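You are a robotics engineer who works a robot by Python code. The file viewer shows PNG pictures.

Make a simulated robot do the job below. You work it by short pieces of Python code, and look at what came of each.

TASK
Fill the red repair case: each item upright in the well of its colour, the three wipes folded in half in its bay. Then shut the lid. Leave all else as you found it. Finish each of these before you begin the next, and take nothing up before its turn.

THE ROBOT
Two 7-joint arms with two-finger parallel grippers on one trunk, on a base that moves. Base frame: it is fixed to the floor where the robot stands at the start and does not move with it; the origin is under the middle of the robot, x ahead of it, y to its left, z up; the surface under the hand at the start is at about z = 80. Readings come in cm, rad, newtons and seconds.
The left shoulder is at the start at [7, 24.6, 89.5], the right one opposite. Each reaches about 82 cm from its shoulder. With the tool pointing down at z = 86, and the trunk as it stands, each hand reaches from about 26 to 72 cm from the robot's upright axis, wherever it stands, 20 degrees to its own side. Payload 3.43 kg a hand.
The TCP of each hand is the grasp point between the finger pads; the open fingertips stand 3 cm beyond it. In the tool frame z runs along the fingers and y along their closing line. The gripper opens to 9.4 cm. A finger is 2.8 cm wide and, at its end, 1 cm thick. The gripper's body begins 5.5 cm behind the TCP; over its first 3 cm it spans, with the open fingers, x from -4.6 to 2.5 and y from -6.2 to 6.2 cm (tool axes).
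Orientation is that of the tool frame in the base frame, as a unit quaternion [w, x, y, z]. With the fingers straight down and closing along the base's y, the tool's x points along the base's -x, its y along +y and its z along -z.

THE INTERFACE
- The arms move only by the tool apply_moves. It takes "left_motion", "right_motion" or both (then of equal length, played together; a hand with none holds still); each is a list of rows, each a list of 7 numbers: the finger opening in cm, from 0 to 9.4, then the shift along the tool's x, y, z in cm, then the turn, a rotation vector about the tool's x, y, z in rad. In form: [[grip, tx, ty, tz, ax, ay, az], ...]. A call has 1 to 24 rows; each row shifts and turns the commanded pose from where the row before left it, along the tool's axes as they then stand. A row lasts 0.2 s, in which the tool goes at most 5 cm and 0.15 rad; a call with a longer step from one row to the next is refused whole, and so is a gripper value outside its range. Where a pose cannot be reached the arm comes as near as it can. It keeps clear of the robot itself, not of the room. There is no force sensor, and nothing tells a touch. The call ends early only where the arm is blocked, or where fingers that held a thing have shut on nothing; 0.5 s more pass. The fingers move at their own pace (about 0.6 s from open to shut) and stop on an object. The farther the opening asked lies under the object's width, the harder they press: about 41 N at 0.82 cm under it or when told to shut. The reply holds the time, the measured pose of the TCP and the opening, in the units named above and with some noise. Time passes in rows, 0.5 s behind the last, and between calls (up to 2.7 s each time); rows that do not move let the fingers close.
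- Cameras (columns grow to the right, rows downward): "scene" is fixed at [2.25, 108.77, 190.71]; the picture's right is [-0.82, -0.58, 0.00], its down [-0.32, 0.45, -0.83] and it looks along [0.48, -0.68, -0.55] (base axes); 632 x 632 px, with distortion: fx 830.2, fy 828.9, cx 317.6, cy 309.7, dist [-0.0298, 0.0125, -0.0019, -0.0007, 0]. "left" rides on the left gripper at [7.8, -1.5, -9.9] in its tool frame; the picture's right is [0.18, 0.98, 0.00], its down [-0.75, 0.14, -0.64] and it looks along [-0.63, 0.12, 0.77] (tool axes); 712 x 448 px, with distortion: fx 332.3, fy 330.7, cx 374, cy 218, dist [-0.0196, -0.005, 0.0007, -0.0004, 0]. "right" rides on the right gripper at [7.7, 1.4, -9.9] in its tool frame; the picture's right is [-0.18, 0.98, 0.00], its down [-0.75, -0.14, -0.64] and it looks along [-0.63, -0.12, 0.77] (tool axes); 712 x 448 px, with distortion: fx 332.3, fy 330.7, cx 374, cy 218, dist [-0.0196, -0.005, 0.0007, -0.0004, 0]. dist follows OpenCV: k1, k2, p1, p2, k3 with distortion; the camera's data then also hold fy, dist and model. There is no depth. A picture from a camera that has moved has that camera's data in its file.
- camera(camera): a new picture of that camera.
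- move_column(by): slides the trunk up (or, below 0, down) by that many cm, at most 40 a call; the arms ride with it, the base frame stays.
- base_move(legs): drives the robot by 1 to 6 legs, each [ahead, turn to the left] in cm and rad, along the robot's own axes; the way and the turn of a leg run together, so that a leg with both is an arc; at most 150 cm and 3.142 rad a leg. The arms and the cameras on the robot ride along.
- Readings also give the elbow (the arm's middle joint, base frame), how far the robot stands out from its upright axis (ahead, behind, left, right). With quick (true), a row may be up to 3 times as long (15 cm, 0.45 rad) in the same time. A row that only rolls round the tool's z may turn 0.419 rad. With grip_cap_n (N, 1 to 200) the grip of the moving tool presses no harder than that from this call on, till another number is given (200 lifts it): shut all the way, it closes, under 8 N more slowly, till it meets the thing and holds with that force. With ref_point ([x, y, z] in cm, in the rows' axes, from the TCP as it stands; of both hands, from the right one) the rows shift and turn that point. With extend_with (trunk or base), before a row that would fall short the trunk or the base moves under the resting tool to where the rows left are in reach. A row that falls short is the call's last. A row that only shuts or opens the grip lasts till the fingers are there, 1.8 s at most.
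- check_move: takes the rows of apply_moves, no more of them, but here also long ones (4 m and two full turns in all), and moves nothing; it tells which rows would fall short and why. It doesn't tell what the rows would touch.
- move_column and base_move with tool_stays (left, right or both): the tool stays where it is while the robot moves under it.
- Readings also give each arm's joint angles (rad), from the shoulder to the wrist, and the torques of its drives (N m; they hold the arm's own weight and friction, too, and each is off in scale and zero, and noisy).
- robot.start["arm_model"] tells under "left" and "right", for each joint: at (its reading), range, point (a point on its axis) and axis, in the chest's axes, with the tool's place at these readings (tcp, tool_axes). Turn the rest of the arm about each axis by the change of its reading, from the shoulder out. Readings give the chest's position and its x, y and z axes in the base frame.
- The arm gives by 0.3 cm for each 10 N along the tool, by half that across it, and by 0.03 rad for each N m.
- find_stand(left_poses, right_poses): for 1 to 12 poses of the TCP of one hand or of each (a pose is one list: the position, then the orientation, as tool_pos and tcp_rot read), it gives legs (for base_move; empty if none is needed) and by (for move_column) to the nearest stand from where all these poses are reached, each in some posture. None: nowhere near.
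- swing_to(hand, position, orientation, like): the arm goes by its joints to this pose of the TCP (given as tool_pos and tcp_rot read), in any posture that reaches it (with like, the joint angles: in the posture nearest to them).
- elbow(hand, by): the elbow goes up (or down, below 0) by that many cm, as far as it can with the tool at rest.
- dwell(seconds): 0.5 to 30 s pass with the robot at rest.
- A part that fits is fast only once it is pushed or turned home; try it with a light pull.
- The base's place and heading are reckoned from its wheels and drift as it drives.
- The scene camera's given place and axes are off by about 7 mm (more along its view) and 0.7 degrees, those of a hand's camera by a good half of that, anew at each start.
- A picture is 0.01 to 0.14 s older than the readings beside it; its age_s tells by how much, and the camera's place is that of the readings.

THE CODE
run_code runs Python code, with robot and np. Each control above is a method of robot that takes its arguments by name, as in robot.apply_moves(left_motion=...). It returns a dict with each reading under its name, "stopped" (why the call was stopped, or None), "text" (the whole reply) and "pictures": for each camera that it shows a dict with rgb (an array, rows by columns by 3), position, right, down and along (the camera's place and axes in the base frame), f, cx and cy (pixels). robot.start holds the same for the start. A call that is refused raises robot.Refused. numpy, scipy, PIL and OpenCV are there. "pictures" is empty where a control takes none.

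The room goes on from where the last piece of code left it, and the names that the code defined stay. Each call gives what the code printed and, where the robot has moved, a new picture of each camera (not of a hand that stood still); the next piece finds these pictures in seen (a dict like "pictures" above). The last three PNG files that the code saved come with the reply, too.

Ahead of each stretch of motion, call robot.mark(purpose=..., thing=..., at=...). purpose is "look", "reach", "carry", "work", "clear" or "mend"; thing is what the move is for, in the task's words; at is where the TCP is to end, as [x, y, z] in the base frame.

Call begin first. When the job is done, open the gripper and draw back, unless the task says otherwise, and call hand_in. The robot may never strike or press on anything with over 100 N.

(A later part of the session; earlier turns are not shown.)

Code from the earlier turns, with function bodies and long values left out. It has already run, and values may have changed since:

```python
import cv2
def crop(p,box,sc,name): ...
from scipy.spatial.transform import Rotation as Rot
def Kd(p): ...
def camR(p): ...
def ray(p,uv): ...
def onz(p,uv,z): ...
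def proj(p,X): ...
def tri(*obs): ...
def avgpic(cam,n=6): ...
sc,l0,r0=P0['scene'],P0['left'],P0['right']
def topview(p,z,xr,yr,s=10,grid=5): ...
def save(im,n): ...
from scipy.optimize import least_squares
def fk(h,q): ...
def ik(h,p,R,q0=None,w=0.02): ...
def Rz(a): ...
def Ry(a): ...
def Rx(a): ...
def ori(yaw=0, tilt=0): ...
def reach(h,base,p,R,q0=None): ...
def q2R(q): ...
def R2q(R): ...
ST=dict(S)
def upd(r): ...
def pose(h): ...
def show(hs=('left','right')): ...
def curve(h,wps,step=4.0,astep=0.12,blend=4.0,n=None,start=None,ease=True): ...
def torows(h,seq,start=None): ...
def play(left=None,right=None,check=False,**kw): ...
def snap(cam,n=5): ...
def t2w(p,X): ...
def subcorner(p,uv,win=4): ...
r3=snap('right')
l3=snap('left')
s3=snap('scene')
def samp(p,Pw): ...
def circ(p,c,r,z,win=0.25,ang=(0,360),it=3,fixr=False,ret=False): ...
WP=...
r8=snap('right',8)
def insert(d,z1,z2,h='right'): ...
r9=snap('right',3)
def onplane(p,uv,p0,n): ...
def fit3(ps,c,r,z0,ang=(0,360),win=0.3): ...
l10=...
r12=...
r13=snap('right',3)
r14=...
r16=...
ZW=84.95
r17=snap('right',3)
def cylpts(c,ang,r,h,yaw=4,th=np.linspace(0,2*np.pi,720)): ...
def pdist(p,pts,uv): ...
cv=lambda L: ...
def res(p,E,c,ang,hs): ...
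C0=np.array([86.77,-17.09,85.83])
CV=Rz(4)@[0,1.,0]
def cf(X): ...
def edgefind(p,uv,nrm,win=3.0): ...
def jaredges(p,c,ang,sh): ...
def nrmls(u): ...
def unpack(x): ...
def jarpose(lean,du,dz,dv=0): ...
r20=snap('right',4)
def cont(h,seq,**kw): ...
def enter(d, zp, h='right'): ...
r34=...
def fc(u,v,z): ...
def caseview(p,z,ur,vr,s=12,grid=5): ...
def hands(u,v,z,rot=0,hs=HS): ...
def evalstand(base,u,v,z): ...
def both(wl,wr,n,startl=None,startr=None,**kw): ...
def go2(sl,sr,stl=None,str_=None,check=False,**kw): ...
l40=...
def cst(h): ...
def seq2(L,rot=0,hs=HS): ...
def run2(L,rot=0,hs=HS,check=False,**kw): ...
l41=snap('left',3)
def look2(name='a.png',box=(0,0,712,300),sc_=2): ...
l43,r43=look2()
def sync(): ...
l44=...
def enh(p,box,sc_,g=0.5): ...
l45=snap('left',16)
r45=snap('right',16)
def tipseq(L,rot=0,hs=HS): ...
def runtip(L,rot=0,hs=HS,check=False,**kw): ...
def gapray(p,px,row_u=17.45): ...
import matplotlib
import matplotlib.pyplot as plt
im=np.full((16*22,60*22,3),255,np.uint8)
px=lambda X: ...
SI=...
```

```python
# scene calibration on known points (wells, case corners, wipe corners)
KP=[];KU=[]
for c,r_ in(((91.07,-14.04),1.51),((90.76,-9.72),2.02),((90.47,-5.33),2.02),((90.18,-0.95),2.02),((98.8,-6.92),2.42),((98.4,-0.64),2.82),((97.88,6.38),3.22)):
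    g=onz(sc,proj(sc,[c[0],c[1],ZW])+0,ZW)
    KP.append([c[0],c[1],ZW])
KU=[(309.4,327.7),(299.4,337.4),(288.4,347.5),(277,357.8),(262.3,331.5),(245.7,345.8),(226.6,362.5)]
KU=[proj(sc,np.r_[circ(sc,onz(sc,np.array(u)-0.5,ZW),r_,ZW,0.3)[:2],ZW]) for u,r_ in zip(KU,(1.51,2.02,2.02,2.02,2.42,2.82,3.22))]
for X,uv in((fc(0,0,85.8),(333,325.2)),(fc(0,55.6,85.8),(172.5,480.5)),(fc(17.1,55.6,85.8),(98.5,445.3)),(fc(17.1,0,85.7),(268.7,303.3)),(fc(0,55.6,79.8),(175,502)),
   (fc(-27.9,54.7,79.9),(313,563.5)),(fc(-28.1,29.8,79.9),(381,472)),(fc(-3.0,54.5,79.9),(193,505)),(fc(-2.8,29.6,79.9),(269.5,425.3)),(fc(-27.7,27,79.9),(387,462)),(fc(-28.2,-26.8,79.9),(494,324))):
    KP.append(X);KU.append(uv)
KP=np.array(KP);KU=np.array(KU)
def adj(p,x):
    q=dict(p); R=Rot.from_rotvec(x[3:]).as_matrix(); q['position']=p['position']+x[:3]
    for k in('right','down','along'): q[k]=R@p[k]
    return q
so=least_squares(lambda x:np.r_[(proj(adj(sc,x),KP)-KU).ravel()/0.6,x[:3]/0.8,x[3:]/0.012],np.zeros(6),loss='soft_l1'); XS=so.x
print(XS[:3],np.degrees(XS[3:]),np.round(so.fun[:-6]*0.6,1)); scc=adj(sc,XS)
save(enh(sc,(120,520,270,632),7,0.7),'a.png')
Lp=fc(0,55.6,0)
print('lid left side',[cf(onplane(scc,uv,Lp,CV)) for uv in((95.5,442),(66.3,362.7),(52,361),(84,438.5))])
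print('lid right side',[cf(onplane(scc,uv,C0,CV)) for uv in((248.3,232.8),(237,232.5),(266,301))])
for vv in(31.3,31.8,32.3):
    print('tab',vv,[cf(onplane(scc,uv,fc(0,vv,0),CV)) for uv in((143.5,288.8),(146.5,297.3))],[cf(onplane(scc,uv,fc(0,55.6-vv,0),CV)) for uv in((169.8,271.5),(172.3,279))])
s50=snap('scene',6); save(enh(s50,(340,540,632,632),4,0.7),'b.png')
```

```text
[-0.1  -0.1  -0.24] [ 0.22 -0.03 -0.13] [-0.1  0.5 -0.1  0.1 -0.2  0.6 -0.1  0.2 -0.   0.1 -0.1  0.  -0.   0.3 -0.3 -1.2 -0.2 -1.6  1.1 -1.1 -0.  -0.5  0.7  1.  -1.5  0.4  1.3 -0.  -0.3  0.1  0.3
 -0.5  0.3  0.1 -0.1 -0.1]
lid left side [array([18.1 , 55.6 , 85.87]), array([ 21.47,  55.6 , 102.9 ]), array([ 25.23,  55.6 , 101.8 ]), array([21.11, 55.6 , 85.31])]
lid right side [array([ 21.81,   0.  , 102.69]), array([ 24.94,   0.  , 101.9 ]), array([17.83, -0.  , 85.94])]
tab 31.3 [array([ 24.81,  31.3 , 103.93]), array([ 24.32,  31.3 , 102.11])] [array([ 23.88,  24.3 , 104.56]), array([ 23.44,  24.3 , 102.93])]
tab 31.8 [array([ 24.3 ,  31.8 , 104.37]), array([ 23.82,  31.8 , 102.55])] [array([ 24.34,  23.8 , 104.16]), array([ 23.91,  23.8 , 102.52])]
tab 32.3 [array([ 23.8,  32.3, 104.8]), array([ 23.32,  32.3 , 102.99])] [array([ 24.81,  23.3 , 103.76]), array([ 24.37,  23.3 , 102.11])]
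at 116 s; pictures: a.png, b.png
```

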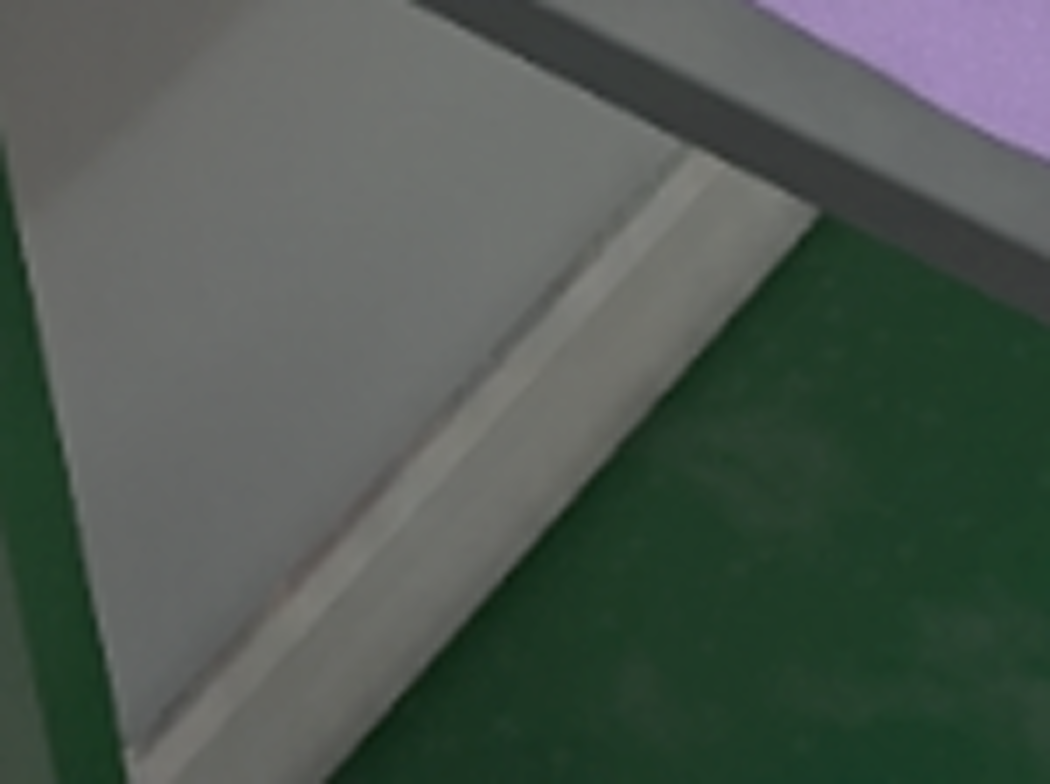

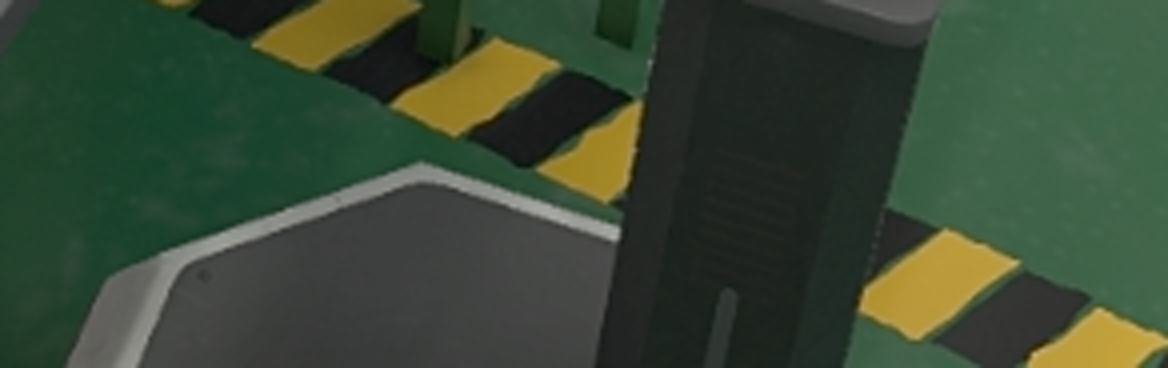

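```python
print('skirting floor',cf(onz(scc,(237,550),0)),cf(onz(scc,(167,631),0)))
for h in (7,8,9): print(h,'top front',cf(onz(scc,(223.6,543.3),h)),'top back',cf(onz(scc,(219.5,541),h)))
s3c=adj(s3,XS); s50c=adj(s50,XS)
for z in (10,15,20,25,30):
    a=[Rz(-3.95)@(onz(s3c,uv,z)-[27.86,0.95,0]) for uv in((505,599.7),(433,617),(421.7,622))]
    b=[Rz(-11.97)@(onz(s50c,uv,z)-[39.37,2.8,0]) for uv in((445.3,580.3),(380,603.3),(366.5,609))]
    print(z,np.array(a)[:,:2].ravel().round(1),np.array(b)[:,:2].ravel().round(1))
print('left front leg',[cf(onz(scc,uv,z)) for uv,z in(((292,590),72),((304,592),72),((314,592),72))], fc(-24,52,0))
HU,HZ=17.5,85.85
def lidpt(th,a,b):
    t=np.radians(th); return HU-a*np.cos(t)+b*np.sin(t), HZ+a*np.sin(t)+b*np.cos(t)
print([np.round(lidpt(104,a,b),2) for a,b in((17.3,0),(17.3,3.7),(19.2,2.4))])
def cagepose(th,tilt,v,a=15.3,b=1.85,side=-86):
    u,z=lidpt(th,a,b); R=Rot.from_rotvec(-CV*np.radians(tilt)).as_matrix()@ori(side,0)
    return fc(u,v,z)-3*R[:,2],R
for base in[(46,4,20,102.5),(48,4,22,102.5),(48,4,25,106),(46,4,30,106),(50,4,18,106)]:
    print(base)
    for nm,(th,ti) in{'open':(104,30),'80':(80,35),'20':(20,60),'12':(12,62)}.items():
        p,R=cagepose(th,ti,50); q,e,el,d=reach('left',base,p,R,np.array([2.3,0.6,0.8,1.5,-0.4,-1.2,-0.5])); print('  L',nm,round(e,1),round(d,1),q.round(1),el.round(0))
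    for nm,(u,v,z) in{'blue':(22,45.6,85.2),'blue hi':(22,45.6,97),'green':(23,33.5,85.2),'pink':(22,9,85.2),'front':(-8,20,102),'well g':(4.3,24.4,90),'well p':(4.5,11.5,90)}.items():
        q,e,el,d=reach('right',base,fc(u,v,z),ori(4,0),np.array([2.2,0.1,0.8,1.2,-0.4,-1.5,0.8])); print('  R',nm,round(e,1),round(d,1),q.round(1),el.round(0))
```

```text
skirting floor [27.68  6.14  0.  ] [27.66 37.65  0.  ]
7 top front [28.51 10.75  7.  ] top back [29.99 10.67  7.  ]
8 top front [27.94 11.4   8.  ] top back [29.41 11.33  8.  ]
9 top front [27.37 12.06  9.  ] top back [28.84 11.99  9.  ]
10 [ 10.9 -31.6  24.7 -17.3  26.5 -14.5] [ 10.7 -32.2  24.1 -18.7  26.7 -15.7]
15 [ 10.1 -27.7  23.5 -13.8  25.3 -11.1] [ 10.  -28.2  23.1 -15.1  25.6 -12.2]
20 [  9.3 -23.8  22.3 -10.3  24.1  -7.7] [  9.3 -24.2  22.  -11.5  24.5  -8.7]
25 [  8.5 -19.9  21.1  -6.8  22.8  -4.2] [  8.6 -20.3  20.9  -7.9  23.3  -5.2]
30 [  7.7 -16.   19.9  -3.3  21.6  -0.8] [  7.9 -16.3  19.9  -4.3  22.2  -1.7]
left front leg [array([-24.53,  55.7 ,  72.  ]), array([-26.51,  54.99,  72.  ]), array([-27.97,  54.11,  72.  ])] [59.2  33.11  0.  ]
[array([ 21.69, 102.64]), array([ 25.28, 101.74]), array([ 24.47, 103.9 ])]
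(46, 4, 20, 102.5)
  L open 0.0 53.9 [ 2.3  0.3  0.9  1.3 -0.7 -1.2 -0.8] [ 63.  43. 121.]
  L 80 0.0 46.4 [ 2.5  0.5  0.9  1.7 -0.9 -1.  -0.6] [ 57.  46. 123.]
  L 20 1.6 25.8 [ 2.9  0.4  0.3  2.5 -2.5 -0.6  1. ] [ 49.  41. 129.]
  L 12 2.8 25.8 [ 2.9  0.1  0.3  2.5 -2.8 -0.6  1.4] [ 52.  35. 130.]
  R blue 1.4 62.7 [ 1.7 -0.4  0.9  0.2 -0.3 -1.8  1.4] [ 81.   4. 103.]
  R blue hi 2.4 62.7 [ 1.9 -0.4  0.8  0.2 -0.  -2.   1.5] [ 81.   4. 109.]
  R green 0.0 57.9 [ 2.   0.   0.7  1.  -0.2 -1.5  1.3] [ 86.  -7. 113.]
  R pink 0.0 48.2 [ 2.4  0.6  0.4  1.6 -0.5 -1.3  1. ] [ 84. -25. 118.]
  R front 0.0 31.2 [ 2.9  0.7  0.9  2.3 -0.1 -1.6  1.9] [ 73. -31. 125.]
  R well g 0.0 37.9 [ 2.7  0.3  0.6  2.  -0.3 -1.1  1.4] [ 77. -18. 127.]
  R well p 0.0 32.3 [ 2.9  0.7  0.3  2.3 -0.5 -1.2  1.3] [ 74. -30. 125.]
(48, 4, 22, 102.5)
  L open 0.0 52.9 [ 2.3  0.3  0.9  1.3 -0.7 -1.1 -0.8] [ 63.  43. 121.]
  L 80 0.0 45.4 [ 2.5  0.5  0.9  1.7 -0.9 -1.1 -0.6] [ 57.  47. 123.]
  L 20 2.5 25.8 [ 2.9  0.4  0.4  2.5 -2.5 -0.6  0.9] [ 49.  42. 129.]
  L 12 3.8 25.8 [ 2.9  0.1  0.3  2.5 -2.8 -0.6  1.4] [ 52.  36. 130.]
  R blue 0.0 62.3 [ 1.8 -0.3  0.8  0.4 -0.2 -1.8  1.4] [ 85.   4. 106.]
  R blue hi 0.8 62.7 [ 1.9 -0.4  0.6  0.2  0.2 -2.1  1.5] [ 83.   5. 109.]
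  R green 0.0 55.5 [ 2.1  0.1  0.6  1.2 -0.3 -1.4  1.3] [ 88.  -7. 115.]
  R pink 0.0 45.4 [ 2.5  0.7  0.3  1.7 -0.5 -1.2  1. ] [ 85. -26. 120.]
  R front 0.0 29.5 [ 2.9  0.8  1.   2.4 -0.1 -1.7  2. ] [ 76. -31. 124.]
  R well g 0.0 35.6 [ 2.8  0.3  0.6  2.1 -0.3 -1.1  1.4] [ 78. -18. 128.]
  R well p 0.0 29.6 [ 2.9  0.9  0.3  2.4 -0.6 -1.4  1.6] [ 78. -34. 120.]
(48, 4, 25, 106)
  L open 0.0 53.2 [ 2.3  0.2  0.9  1.3 -0.7 -1.1 -0.8] [ 63.  43. 123.]
  L 80 0.0 45.5 [ 2.5  0.4  0.9  1.7 -1.  -0.9 -0.6] [ 57.  46. 126.]
  L 20 1.4 25.8 [ 2.9  0.1  0.4  2.5 -2.8 -0.7  1.5] [ 53.  36. 133.]
  L 12 2.2 25.8 [ 2.7  0.1  0.4  2.5 -2.8 -0.9  1.5] [ 55.  37. 131.]
  R blue 0.0 61.0 [ 1.8 -0.2  0.7  0.7 -0.2 -1.5  1.4] [ 87.   3. 111.]
  R blue hi 0.0 61.8 [ 2.  -0.2  0.8  0.5 -0.1 -1.9  1.5] [ 86.   3. 115.]
  R green 0.0 54.1 [ 2.1  0.1  0.6  1.3 -0.3 -1.2  1.3] [ 89.  -7. 119.]
  R pink 0.0 44.3 [ 2.5  0.7  0.2  1.8 -0.6 -1.1  1. ] [ 87. -25. 123.]
  R front 0.0 26.4 [ 2.9  0.8  0.9  2.5 -0.2 -1.6  2.1] [ 78. -31. 127.]
  R well g 0.0 33.8 [ 2.7  0.3  0.5  2.2 -0.4 -1.   1.5] [ 81. -17. 130.]
  R well p 0.0 27.8 [ 2.9  1.   0.2  2.4 -0.8 -1.4  1.7] [ 80. -35. 120.]
(46, 4, 30, 106)
  L open 0.0 57.3 [ 2.2  0.   0.9  1.  -0.6 -1.1 -0.9] [ 62.  40. 121.]
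  L 80 0.0 49.6 [ 2.4  0.2  0.9  1.5 -0.9 -0.9 -0.7] [ 56.  43. 125.]
  L 20 0.0 28.5 [ 2.3  0.7  0.8  2.4 -2.4 -1.   0.6] [ 48.  52. 121.]
  L 12 0.0 27.7 [ 2.1  0.8  0.9  2.4 -2.5 -1.1  0.5] [ 48.  55. 116.]
  R blue 0.0 60.1 [ 1.9 -0.   0.7  0.8 -0.2 -1.5  1.4] [ 87.   3. 112.]
  R blue hi 0.0 60.9 [ 2.  -0.1  0.7  0.7 -0.1 -1.8  1.5] [ 86.   3. 116.]
  R green 0.0 53.5 [ 2.1  0.3  0.5  1.3 -0.3 -1.2  1.3] [ 89.  -6. 119.]
  R pink 0.0 44.4 [ 2.6  0.8  0.1  1.8 -0.6 -1.1  1. ] [ 86. -25. 122.]
  R front 0.2 25.9 [ 2.9  1.   0.9  2.5 -0.2 -1.7  2.2] [ 80. -31. 123.]
  R well g 0.0 33.0 [ 2.8  0.4  0.3  2.2 -0.4 -0.9  1.4] [ 79. -16. 131.]
  R well p 0.0 27.6 [ 2.3  1.6  0.9  2.4 -0.8 -2.   2. ] [ 81. -37. 106.]
(50, 4, 18, 106)
  L open 0.0 48.2 [ 2.4  0.4  0.8  1.6 -0.8 -1.  -0.6] [ 64.  46. 125.]
  L 80 0.0 40.7 [ 2.6  0.7  0.8  1.9 -1.1 -1.  -0.4] [ 59.  49. 125.]
  L 20 5.9 25.8 [ 2.9  0.2  0.2  2.5 -2.8 -0.5  1.3] [ 55.  37. 133.]
  L 12 6.9 25.8 [ 2.8  0.3  0.2  2.5 -2.8 -0.7  1.3] [ 59.  40. 132.]
  R blue 0.1 62.6 [ 1.5 -0.4  1.6  0.3 -1.  -1.9  1.5] [ 85.   4. 105.]
  R blue hi 0.6 62.6 [ 1.8 -0.4  1.6  0.3 -0.7 -2.1  1.6] [ 84.   3. 111.]
  R green 0.0 55.7 [ 2.  -0.   0.7  1.1 -0.3 -1.3  1.3] [ 89.  -7. 117.]
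  R pink 0.0 45.1 [ 2.4  0.6  0.4  1.7 -0.6 -1.1  1. ] [ 87. -25. 122.]
  R front 0.0 27.9 [ 2.9  0.6  1.   2.4 -0.1 -1.5  1.9] [ 75. -30. 130.]
  R well g 0.0 35.4 [ 2.7  0.2  0.6  2.1 -0.4 -0.9  1.5] [ 80. -17. 130.]
  R well p 0.0 29.0 [ 2.8  0.7  0.3  2.4 -0.7 -1.1  1.4] [ 79. -31. 128.]
at 116 s; pictures: none, as the robot has not moved
```

```python
def cage(th,tilt,s,off,v=50,g=5.0):
    # centre line runs through the middle of the lid's front wall, shifted by off towards the lid's top; s = depth of the tips past that middle
    u,z=lidpt(th,17.3,1.85); t=np.radians(tilt); d=np.array([np.sin(t),-np.cos(t)]); n=np.array([np.cos(t),np.sin(t)])
    q=np.array([u,z])+s*d+off*n
    R=Rot.from_rotvec(-CV*t).as_matrix()@ori(-86,0)
    return fc(q[0],v,q[1])-3*R[:,2],R,g
def before(p,R,ahead,turn):
    c=np.array(ST['chest position'])*[1,1,0]; hd=np.degrees(np.arctan2(ST['chest axes'][0][1],ST['chest axes'][0][0]))
    c2=c+Rz(hd)@[ahead,0,0]
    return c+Rz(-turn)@(np.array(p)-c2),Rz(-turn)@R
r=robot.move_column(by=4.5); upd(r); sync(); show()
l51,r51=look2()
AH,TU=5.8,19
pa,Ra,_=cage(104,30,-9,-3); pl,Rl=before(pa,Ra,AH,TU)
pr,Rr=before(fc(8,9,110.5),ori(4,0),AH,TU); print(cf(pa),cf(pl),pr)
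a,_=pose('left'); b,_=pose('right')
sl,sr=both([(a+[0,0,5],None,5.0),(pl,Rl,5.0)],[(b+[0,-1,5],None,4.0),(pr,Rr,4.8)],18,blend=4.0)
robot.mark(purpose='reach',thing='lid of the case (to get at the items behind it)',at=[float(v) for v in cage(104,30,3.1,-0.6)[0]])
ok=go2(sl,sr,check=True)
print('min hand distance',min(np.linalg.norm(x[0]-y[0]) for x,y in zip(sl,sr)))
```

```text
left [76.39 33.21 89.16] z-axis [-0.21 -0.01 -0.98] y-axis [ 0.97  0.07 -0.21] w 2.37 q [ 2.15  0.89  0.93  1.97 -0.62 -1.72 -0.29] elb [54.1, 52.5, 116.5]
right [77.69 15.25 89.17] z-axis [-0.2  -0.01 -0.98] y-axis [-0.98 -0.07  0.2 ] w 2.42 q [ 2.01  0.16  1.15  1.67 -0.5  -1.48  0.26] elb [77.9, -16.3, 118.1]
t 116.7 stopped None chest [39.39, 2.84, 106.9] base [38.96, 3.06, 0.208] out [52.0, 27.0, 53.0, 33.0]
[ 14.88  50.   111.08] [ 14.61  29.87 111.08] [ 82.  -24.1 110.5]
every row is in reach
min hand distance 18.50929517434033
at 117 s; pictures: scene, right, left, a.png
```

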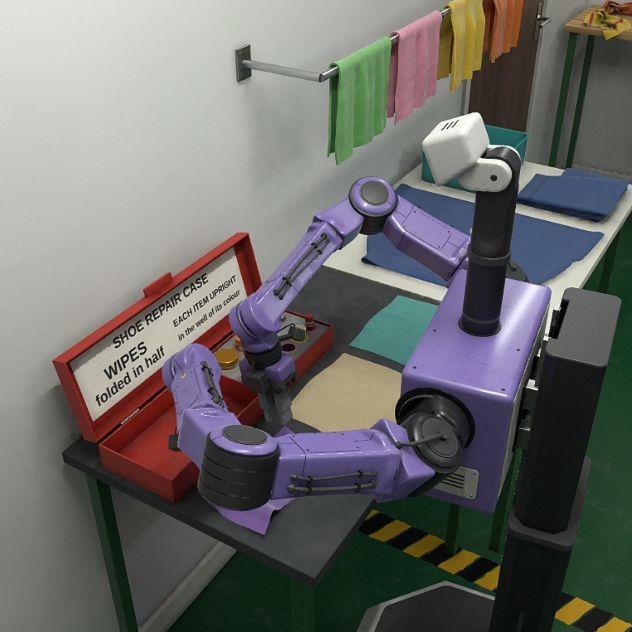

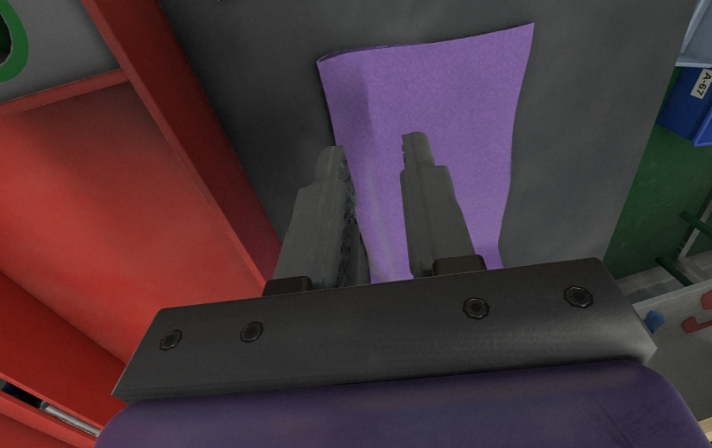

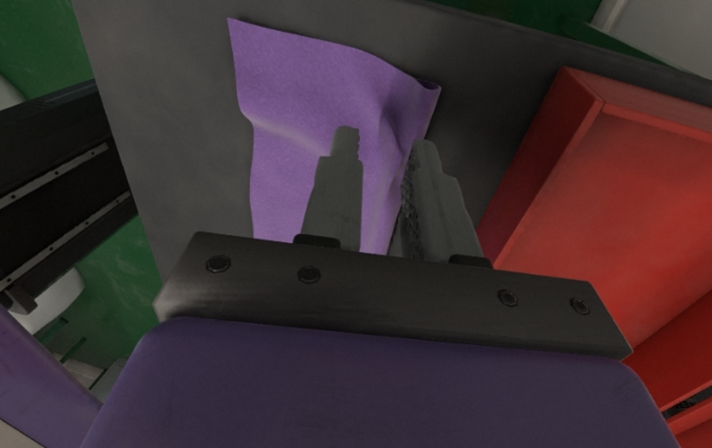

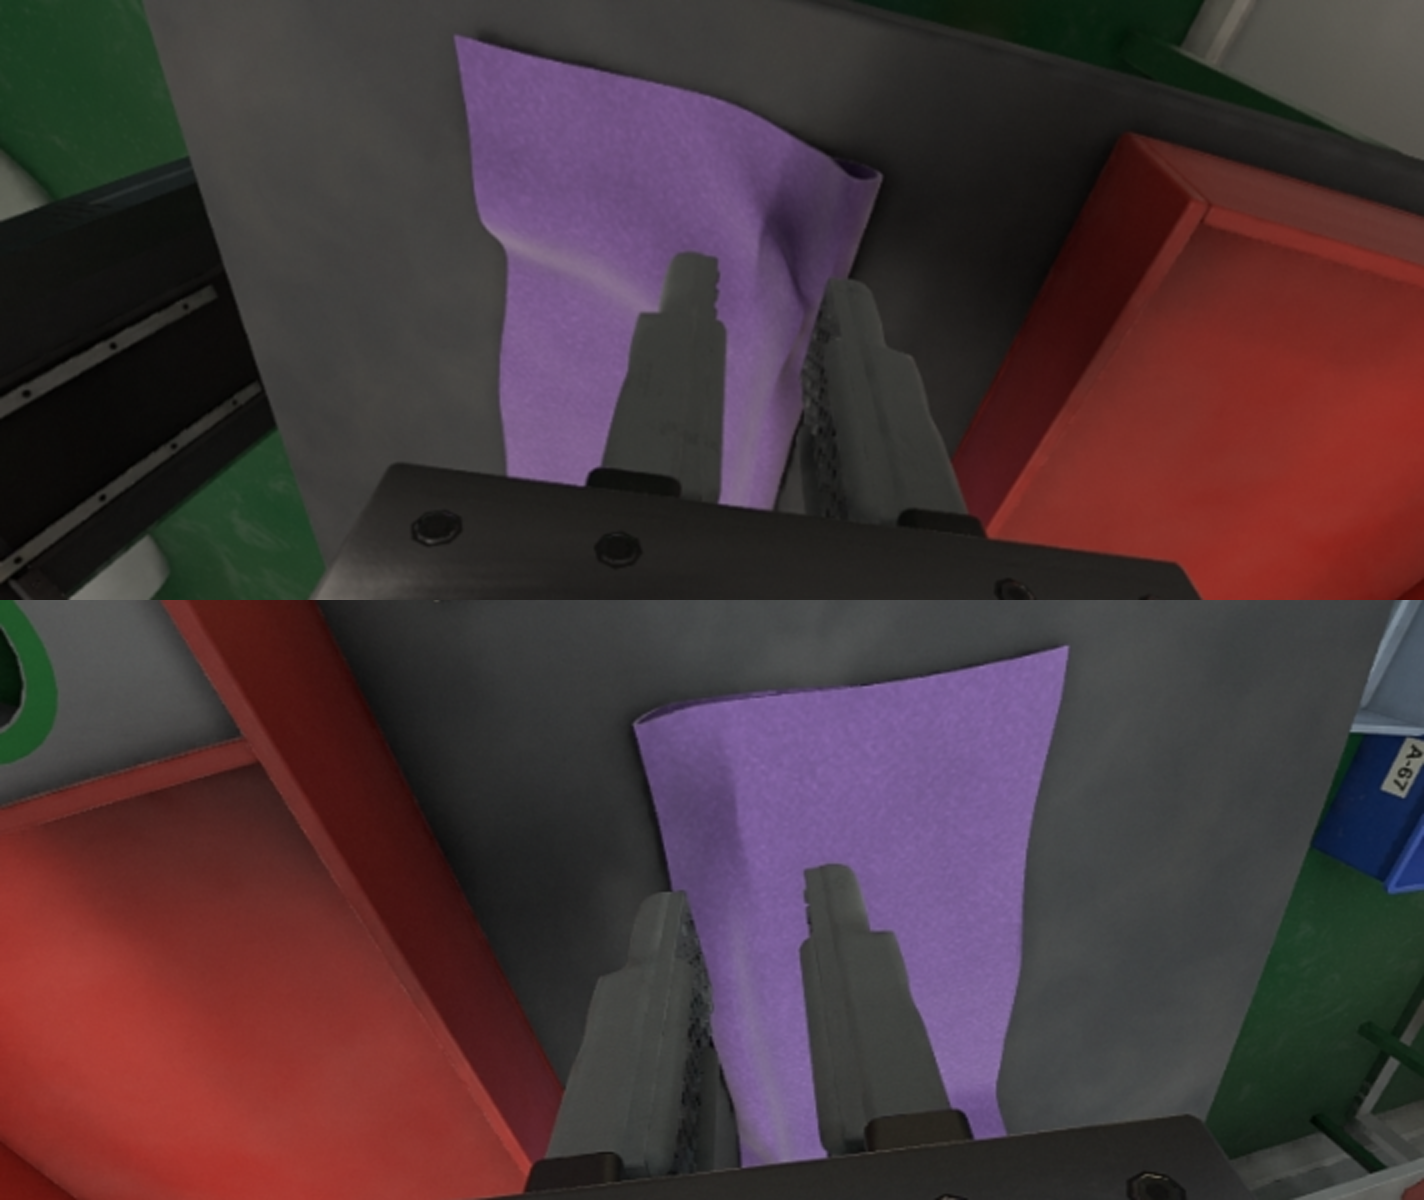

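```python
go2(sl,sr)
r=robot.base_move(legs=[[AH,0],[0,float(np.radians(TU))]]); upd(r); sync(); show(); print(r['stopped'],cf(pose('left')[0]),cf(pose('right')[0]))
l52,r52=look2()
```

```text
left at [ 14.52  29.83 111.27] err [-0.09 -0.05  0.19] [ 0.21 -0.28  0.26] w 4.98 tq [13.98, 2.65, 5.43, -4.3, -0.63, 0.26, -0.01]
right at [ -5.26  -6.62 110.58] err [-0.02  0.04  0.08] [-0.    0.    0.05] w 4.82 tq [7.89, -8.96, 6.2, -2.77, -0.03, -0.07, -0.02]
left [ 98.52  33.08 111.24] z-axis [ 0.5   0.03 -0.86] y-axis [0.86 0.05 0.5 ] w 4.98 q [ 2.16  0.23  1.33  1.23 -0.85 -1.45 -0.62] elb [58.0, 44.3, 122.3]
right [ 93.97  -8.17 110.55] z-axis [ 0.  0. -1.] y-axis [-0.06  1.    0.  ] w 4.82 q [ 2.8   1.35  0.95  2.02  0.03 -2.65  2.28] elb [81.4, -35.4, 114.5]
t 123.5 stopped None chest [45.12, 3.99, 106.87] base [45.15, 4.34, 0.53] out [65.0, 27.0, 36.0, 60.0]
None [ 15.22  49.23 111.24] [  7.8    8.4  110.55]
at 123 s; pictures: scene, right, left, a.png
```

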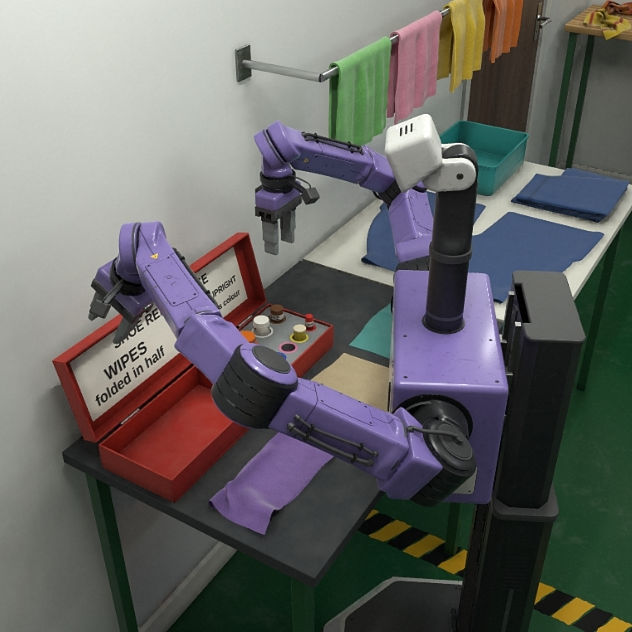

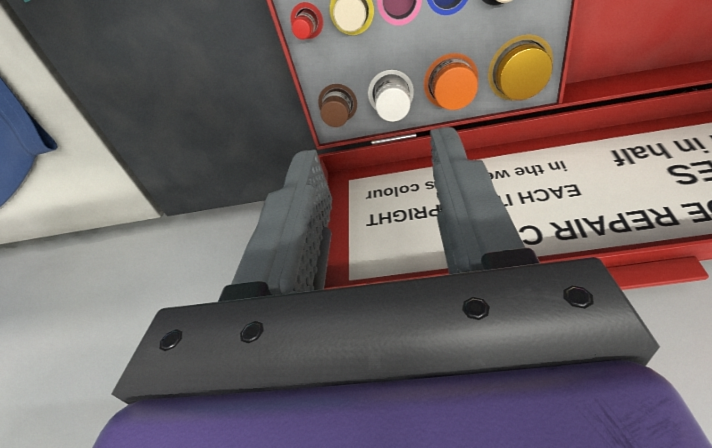

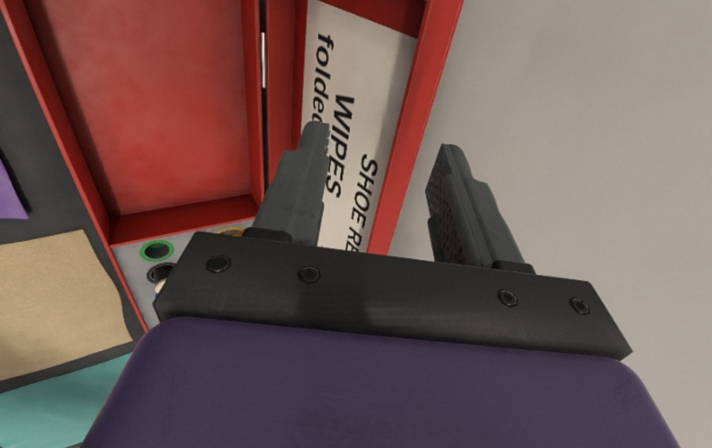

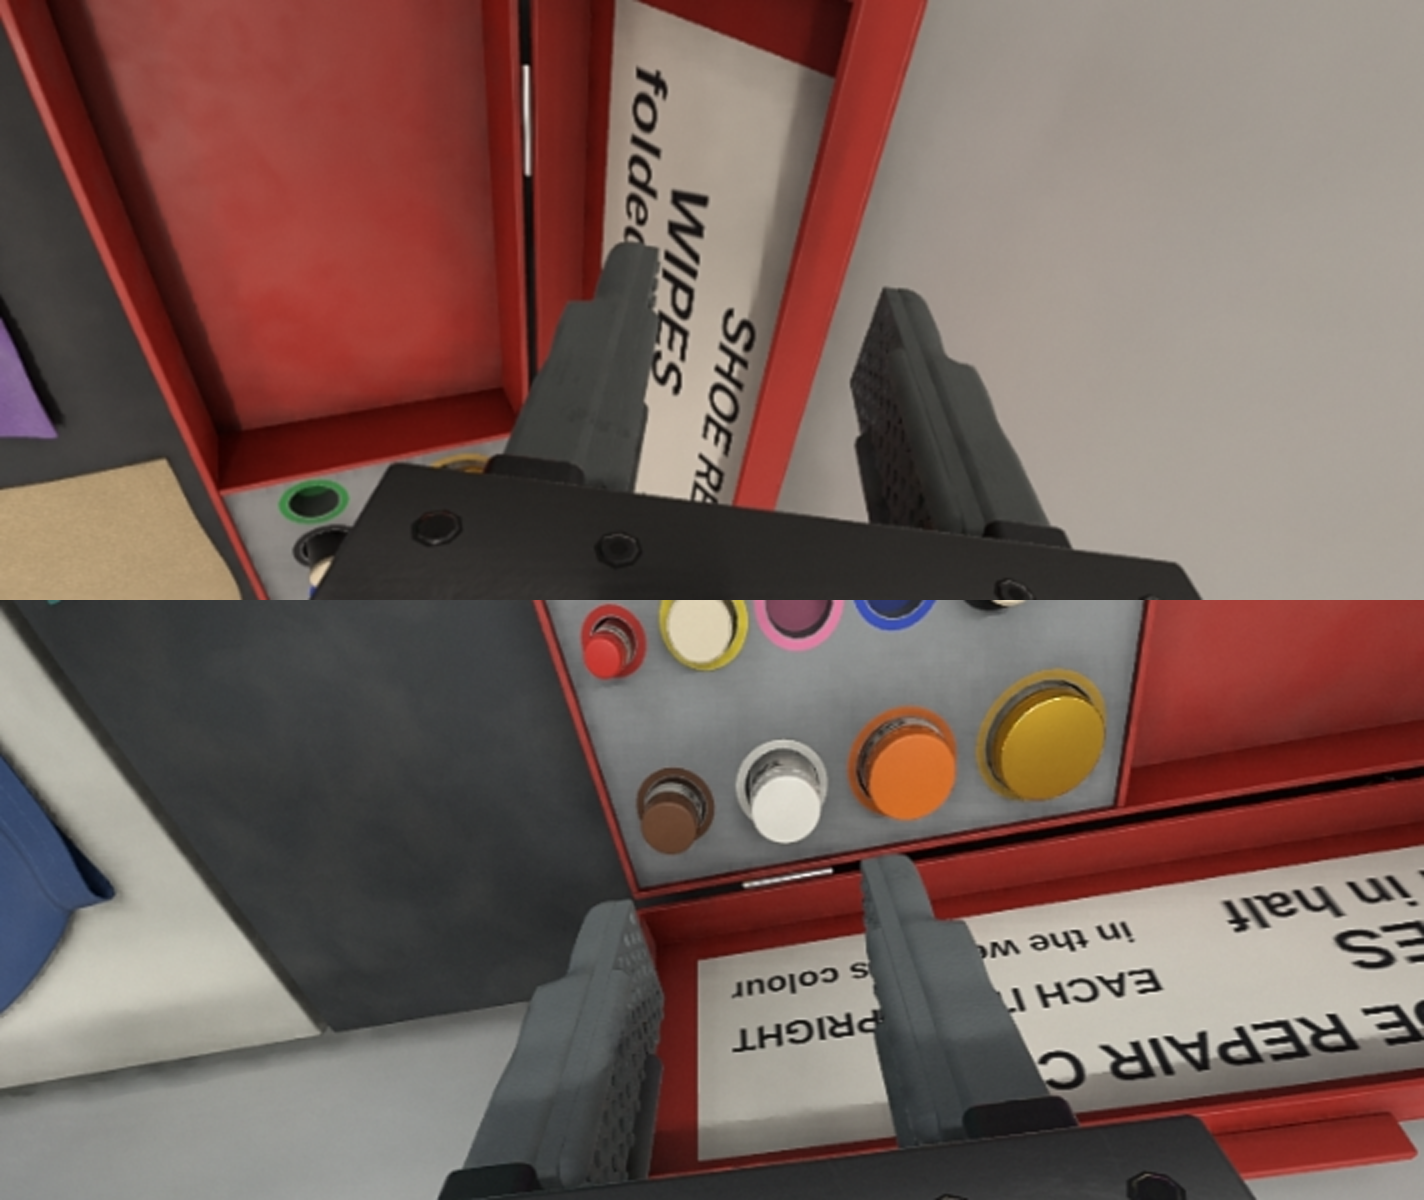

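```python
print('gold',circ(r52,(97.88,6.38),3.22,ZW,0.5,ang=(100,260)),'white',circ(r52,(98.8,-6.92),2.42,ZW,0.5,ang=(100,260)),'red',circ(r52,(91.07,-14.04),1.51,ZW,0.4,ang=(100,260)))
def drawlid(p,th,sc_=2):
    im=cv2.resize(p['rgb'],None,fx=sc_,fy=sc_,interpolation=cv2.INTER_CUBIC)
    def ln(A,B,c):
        X=np.linspace(A,B,60); ok=((X-p['position'])@p['along'])>0.45*np.linalg.norm(X-p['position'],axis=1)
        for u in proj(p,X)[ok]: cv2.circle(im,(int((u[0]+.5)*sc_),int((u[1]+.5)*sc_)),1,c,-1)
    L=lambda a,b,v:fc(lidpt(th,a,b)[0],v,lidpt(th,a,b)[1])
    for a,b in((17.3,0),(17.3,3.7),(0.3,3.7)): ln(L(a,b,0),L(a,b,55.6),(0,255,0))
    for v in(0,55.6): ln(L(17.3,0,v),L(17.3,3.7,v),(0,255,0)); ln(L(0,0,v),L(17.3,0,v),(0,255,0))
    ln(L(19.2,2.2,23.8),L(19.2,2.2,31.8),(0,255,0))
    ln(fc(0,0,85.8),fc(0,55.6,85.8),(0,255,255)); ln(fc(HU,0,HZ),fc(HU,55.6,HZ),(0,255,255)); ln(fc(0,27.2,85.8),fc(17,27.2,85.8),(0,255,255))
    return im
save(np.vstack([drawlid(l52,104)[:620],drawlid(r52,104)[:620]]),'a.png')
```

```text
gold [97.72  6.16  2.71  0.02 61.  ] white [98.87 -6.87  2.26  0.04 43.  ] red [ 90.86 -14.21   1.49   0.01  60.  ]
at 123 s; pictures: a.png
```

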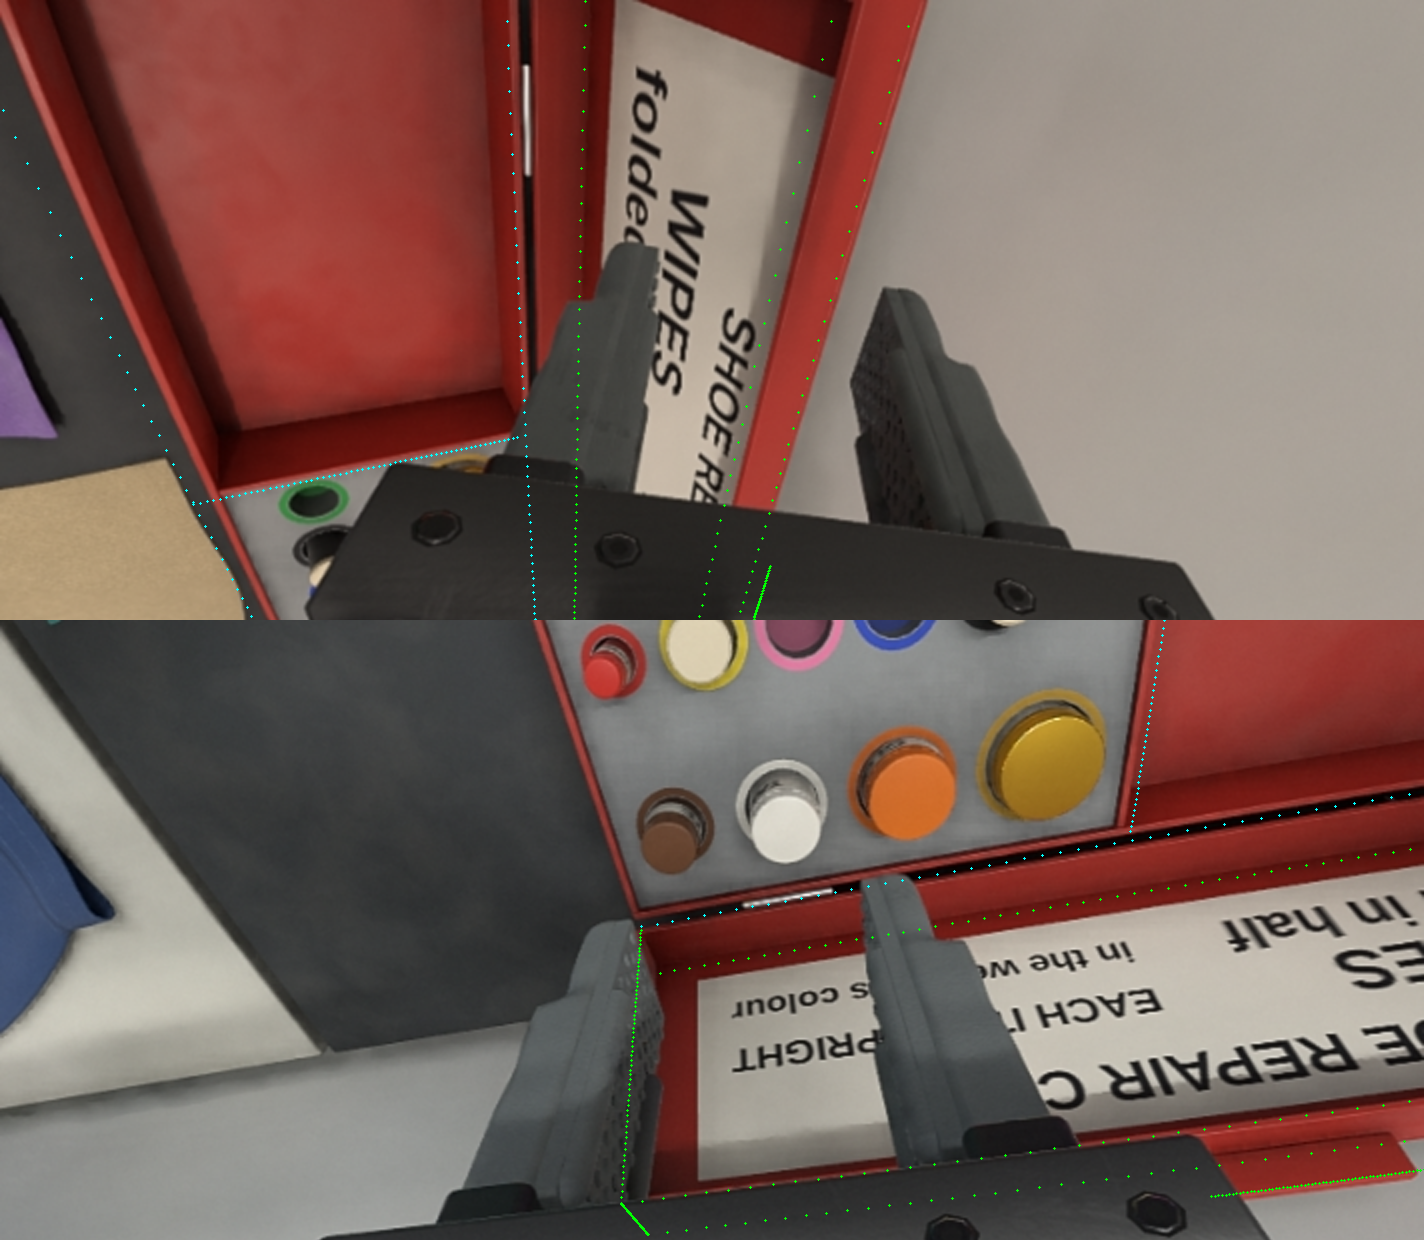

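```python
def adjt(p,x):
    P,R=p['tool']; return adj(p,np.r_[R@x[:3],R@x[3:]])
def ringc(p,uv,r_): return proj(p,np.r_[circ(p,onz(p,uv,ZW),r_,ZW,0.3)[:2],ZW])
WC={'red':(91.07,-14.04),'yellow':(90.76,-9.72),'pink':(90.47,-5.33),'blue':(90.18,-0.95),'black':(89.88,3.45),'green':(89.57,7.6),'white':(98.8,-6.92),'orange':(98.4,-0.64),'gold':(97.88,6.38)}
g=circ(r8,(89.6,7.6),1.8,ZW,0.3); print('green well',g,circ(r9,(89.6,7.6),1.8,ZW,0.3)); WC['green']=(g[0],g[1])
OBS=[]
for k,(a,b,rr) in WP.items(): OBS.append((l3,np.r_[WC[k],ZW],ringc(l3,b,rr),0.6))
OBS+=[(l10,np.r_[WC['gold'],ZW],ringc(l10,(106,40),3.2),0.6),(l10,np.r_[WC['orange'],ZW],ringc(l10,(50,24),2.8),0.6),(l52,np.r_[WC['green'],ZW]+[-0.15,-0.15,0],np.array([156.5,250.3]),1.0)]
OBS+=[(l0,np.r_[WC['yellow'],ZW],np.array([106.1,257.2]),1),(l0,np.r_[WC['red'],ZW],np.array([79.1,254.9]),1)]
OBS+=[(l40,fc(-3.0,54.5,80),np.array([613,99]),4),(l40,fc(-28.0,54.7,80),np.array([128,-1]),4),(l41,fc(-28.0,54.7,80),np.array([59,17]),4),(l41,fc(-3.0,54.5,80),np.array([660,133]),4),(l43,fc(0,55.6,85.8),np.array([646,77.5]),3),(l44,fc(17.1,55.6,85.8),np.array([566,86]),3),(l0,fc(-3.0,54.5,80),np.array([406,227]),1.5),(l0,fc(-28,54.7,80),np.array([445,72]),1.5),(l0,fc(-28.1,29.8,80),np.array([231,48]),1.5)]
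for p,w,obs in((l0,9.41,[(1.4,-1,(277,114.5)),(1.4,1,(487,152.5)),(-1.4,1,(466.5,197.5))]),(l52,4.98,[(1.4,-1,(329,123.5)),(1.4,1,(442,144)),(-1.4,1,(425,191.5))])):
    for x_,sg,uv in obs: OBS.append((p,t2w(p,(x_,sg*(w/2+0.08),3)),np.array(uv),1.2))
fL=lambda x:np.concatenate([(proj(adjt(p,x),X)-uv)/sg for p,X,uv,sg in OBS]+[x[:3]/0.5,x[3:]/0.012])
print(np.round(fL(np.zeros(6))[:-6],1))
so=least_squares(fL,np.zeros(6),loss='soft_l1'); XL=so.x; print(XL[:3],np.degrees(XL[3:])); print(np.round(so.fun[:-6],1))
LC=lambda p:adjt(p,XL)
save(drawlid(LC(l52),104)[:620],'a.png')
```

```text
green well [89.57  7.63  1.81  0.01 67.  ] [89.6   7.63  1.81  0.01 61.  ]
[-3.7  4.2 -3.3  3.8 -3.1  4.  -3.   4.  -2.4  4.  -2.9  4.4 -2.5  4.6 -1.7  4.1 -3.   3.8 -3.8  4.2 -6.6  4.  -1.1  3.2 -1.8  3.2  0.8  1.1 -3.6 -0.1 -5.4
  0.4  1.7  2.   1.6  1.4 -1.9  2.6 -0.1  2.3 -0.   1.1 -2.8 -0.9 -9.3  5.7 -0.1  5.6 -1.7  8.6 -7.9  4.9 -3.   4.8 -3.5  7.4]
[ 0.01 -0.42 -0.72] [-0.41 -0.11 -0.18]
[-0.5  0.1 -0.  -0.3  0.2  0.   0.3  0.1  0.7  0.2 -0.3  0.2  0.   0.4  0.6 -0.1  0.4 -0.1 -0.4  0.2 -3.2 -0.3  0.7 -0.   0.1  0.1 -0.3  0.1 -0.1 -0.6  0.
 -0.5 -0.   0.4 -0.3  0.3 -2.3  0.4 -0.3 -0.1 -0.3 -0.4 -1.1 -2.4  0.2  0.5  1.3 -0.5  0.1  1.5 -0.3 -0.4  0.1 -1.  -0.3  0.5]
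at 123 s; pictures: a.png
```

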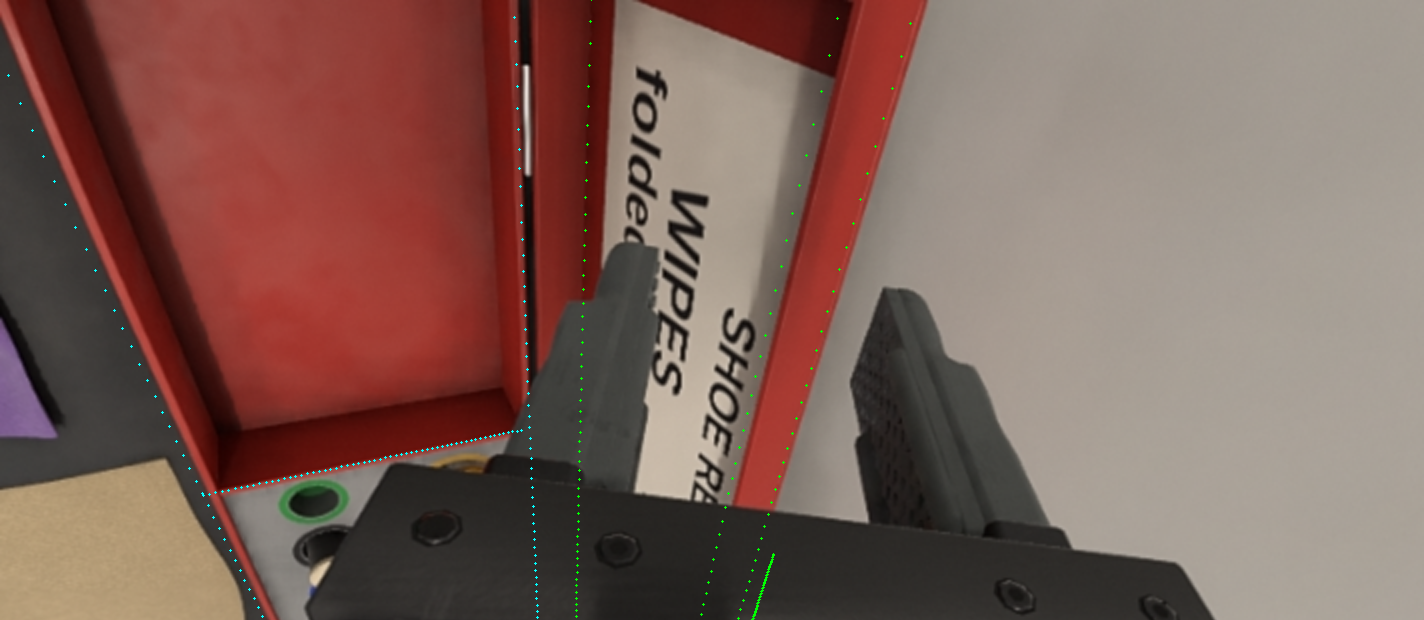

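```python
def tiltof(th): return float(np.interp(th,[0,20,40,60,80,104],[60,55,46,38,33,30]))
def lidrow(th,push=+1,s=3.2,g=5.0):
    ti=tiltof(th); rho=np.radians(ti-(90-th))
    return cage(th,ti,s,push*(1.85*np.cos(rho)-g/2),g=g)
seq=curve('left',[cage(104,30,-2.5,-0.3),cage(104,30,3.2,-0.3)],step=2.8,blend=2)
full=seq+[lidrow(t) for t in (102,97,90,82,74,66,58,50,42,34,27,22,20)]
print(robot.check_move(left_motion=torows('left',full,cst('left')))['text'])
cont('left',seq); l53=snap('left',3); save(drawlid(LC(l53),104)[:620],'a.png')
```

```text
every row is in reach
err [-0.03  0.04  0.  ] [15.03, 1.86, 4.37, -4.08, -0.52, 0.3, -0.1] w 4.98 None
at 125 s; pictures: scene, left, a.png
```

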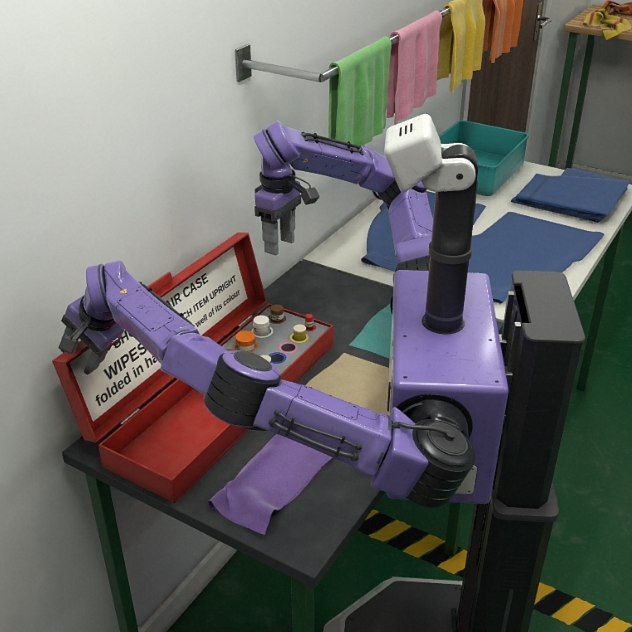

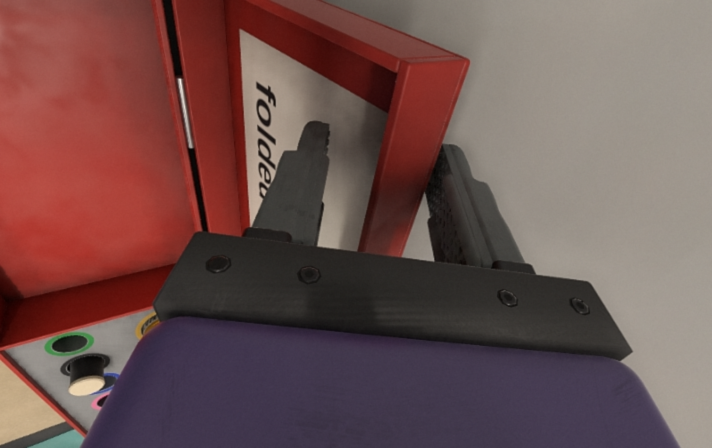

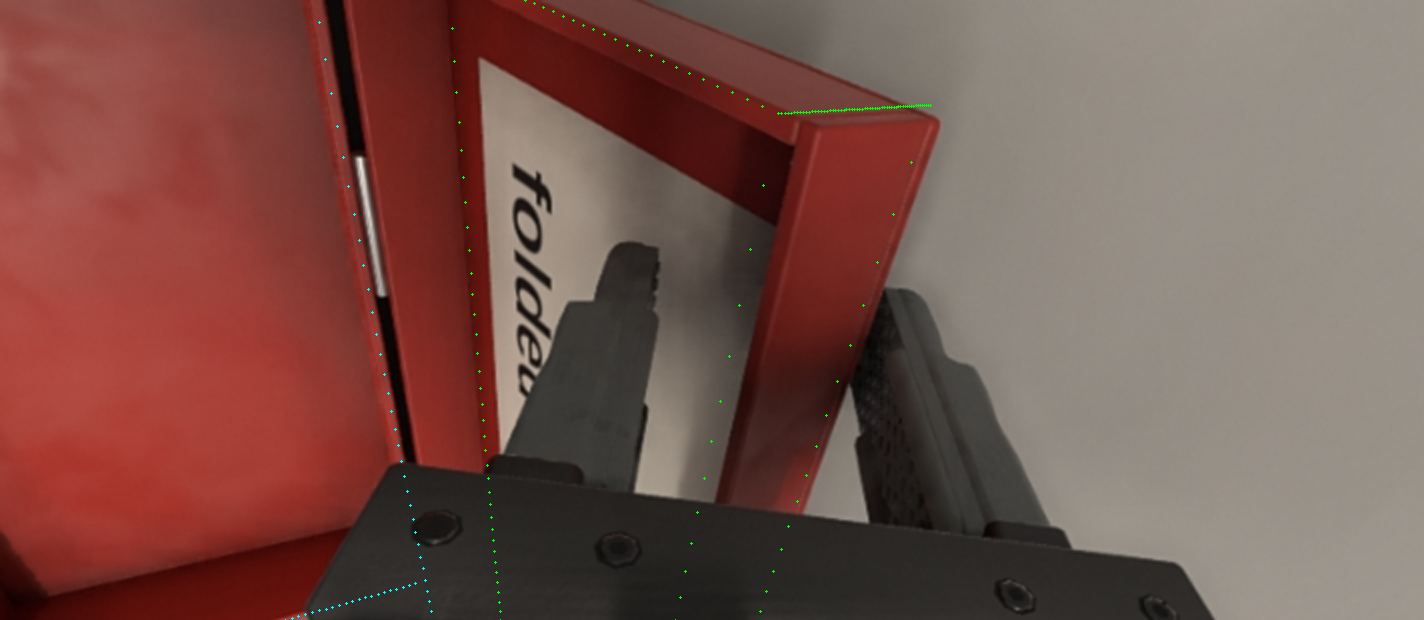

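```python
robot.mark(purpose='work',thing='lid of the case (swing forward to uncover the items behind it)',at=[float(v) for v in lidrow(20)[0]])
cont('left',[lidrow(t) for t in (103,100,95,89,83)])
l54=snap('left',3); r54=snap('right',4); save(np.vstack([drawlid(LC(l54),83)[:620],drawlid(r54,83)[:620]]),'a.png')
print('red',circ(r54,(90.86,-14.21),1.51,ZW,0.3,ang=(100,260)))
```

```text
err [-0.05  0.02  0.18] [12.62, 1.13, 5.43, -3.56, 0.05, 0.02, -0.07] w 4.99 None
red [ 90.86 -14.2    1.48   0.01  72.  ]
at 127 s; pictures: scene, left, a.png
```

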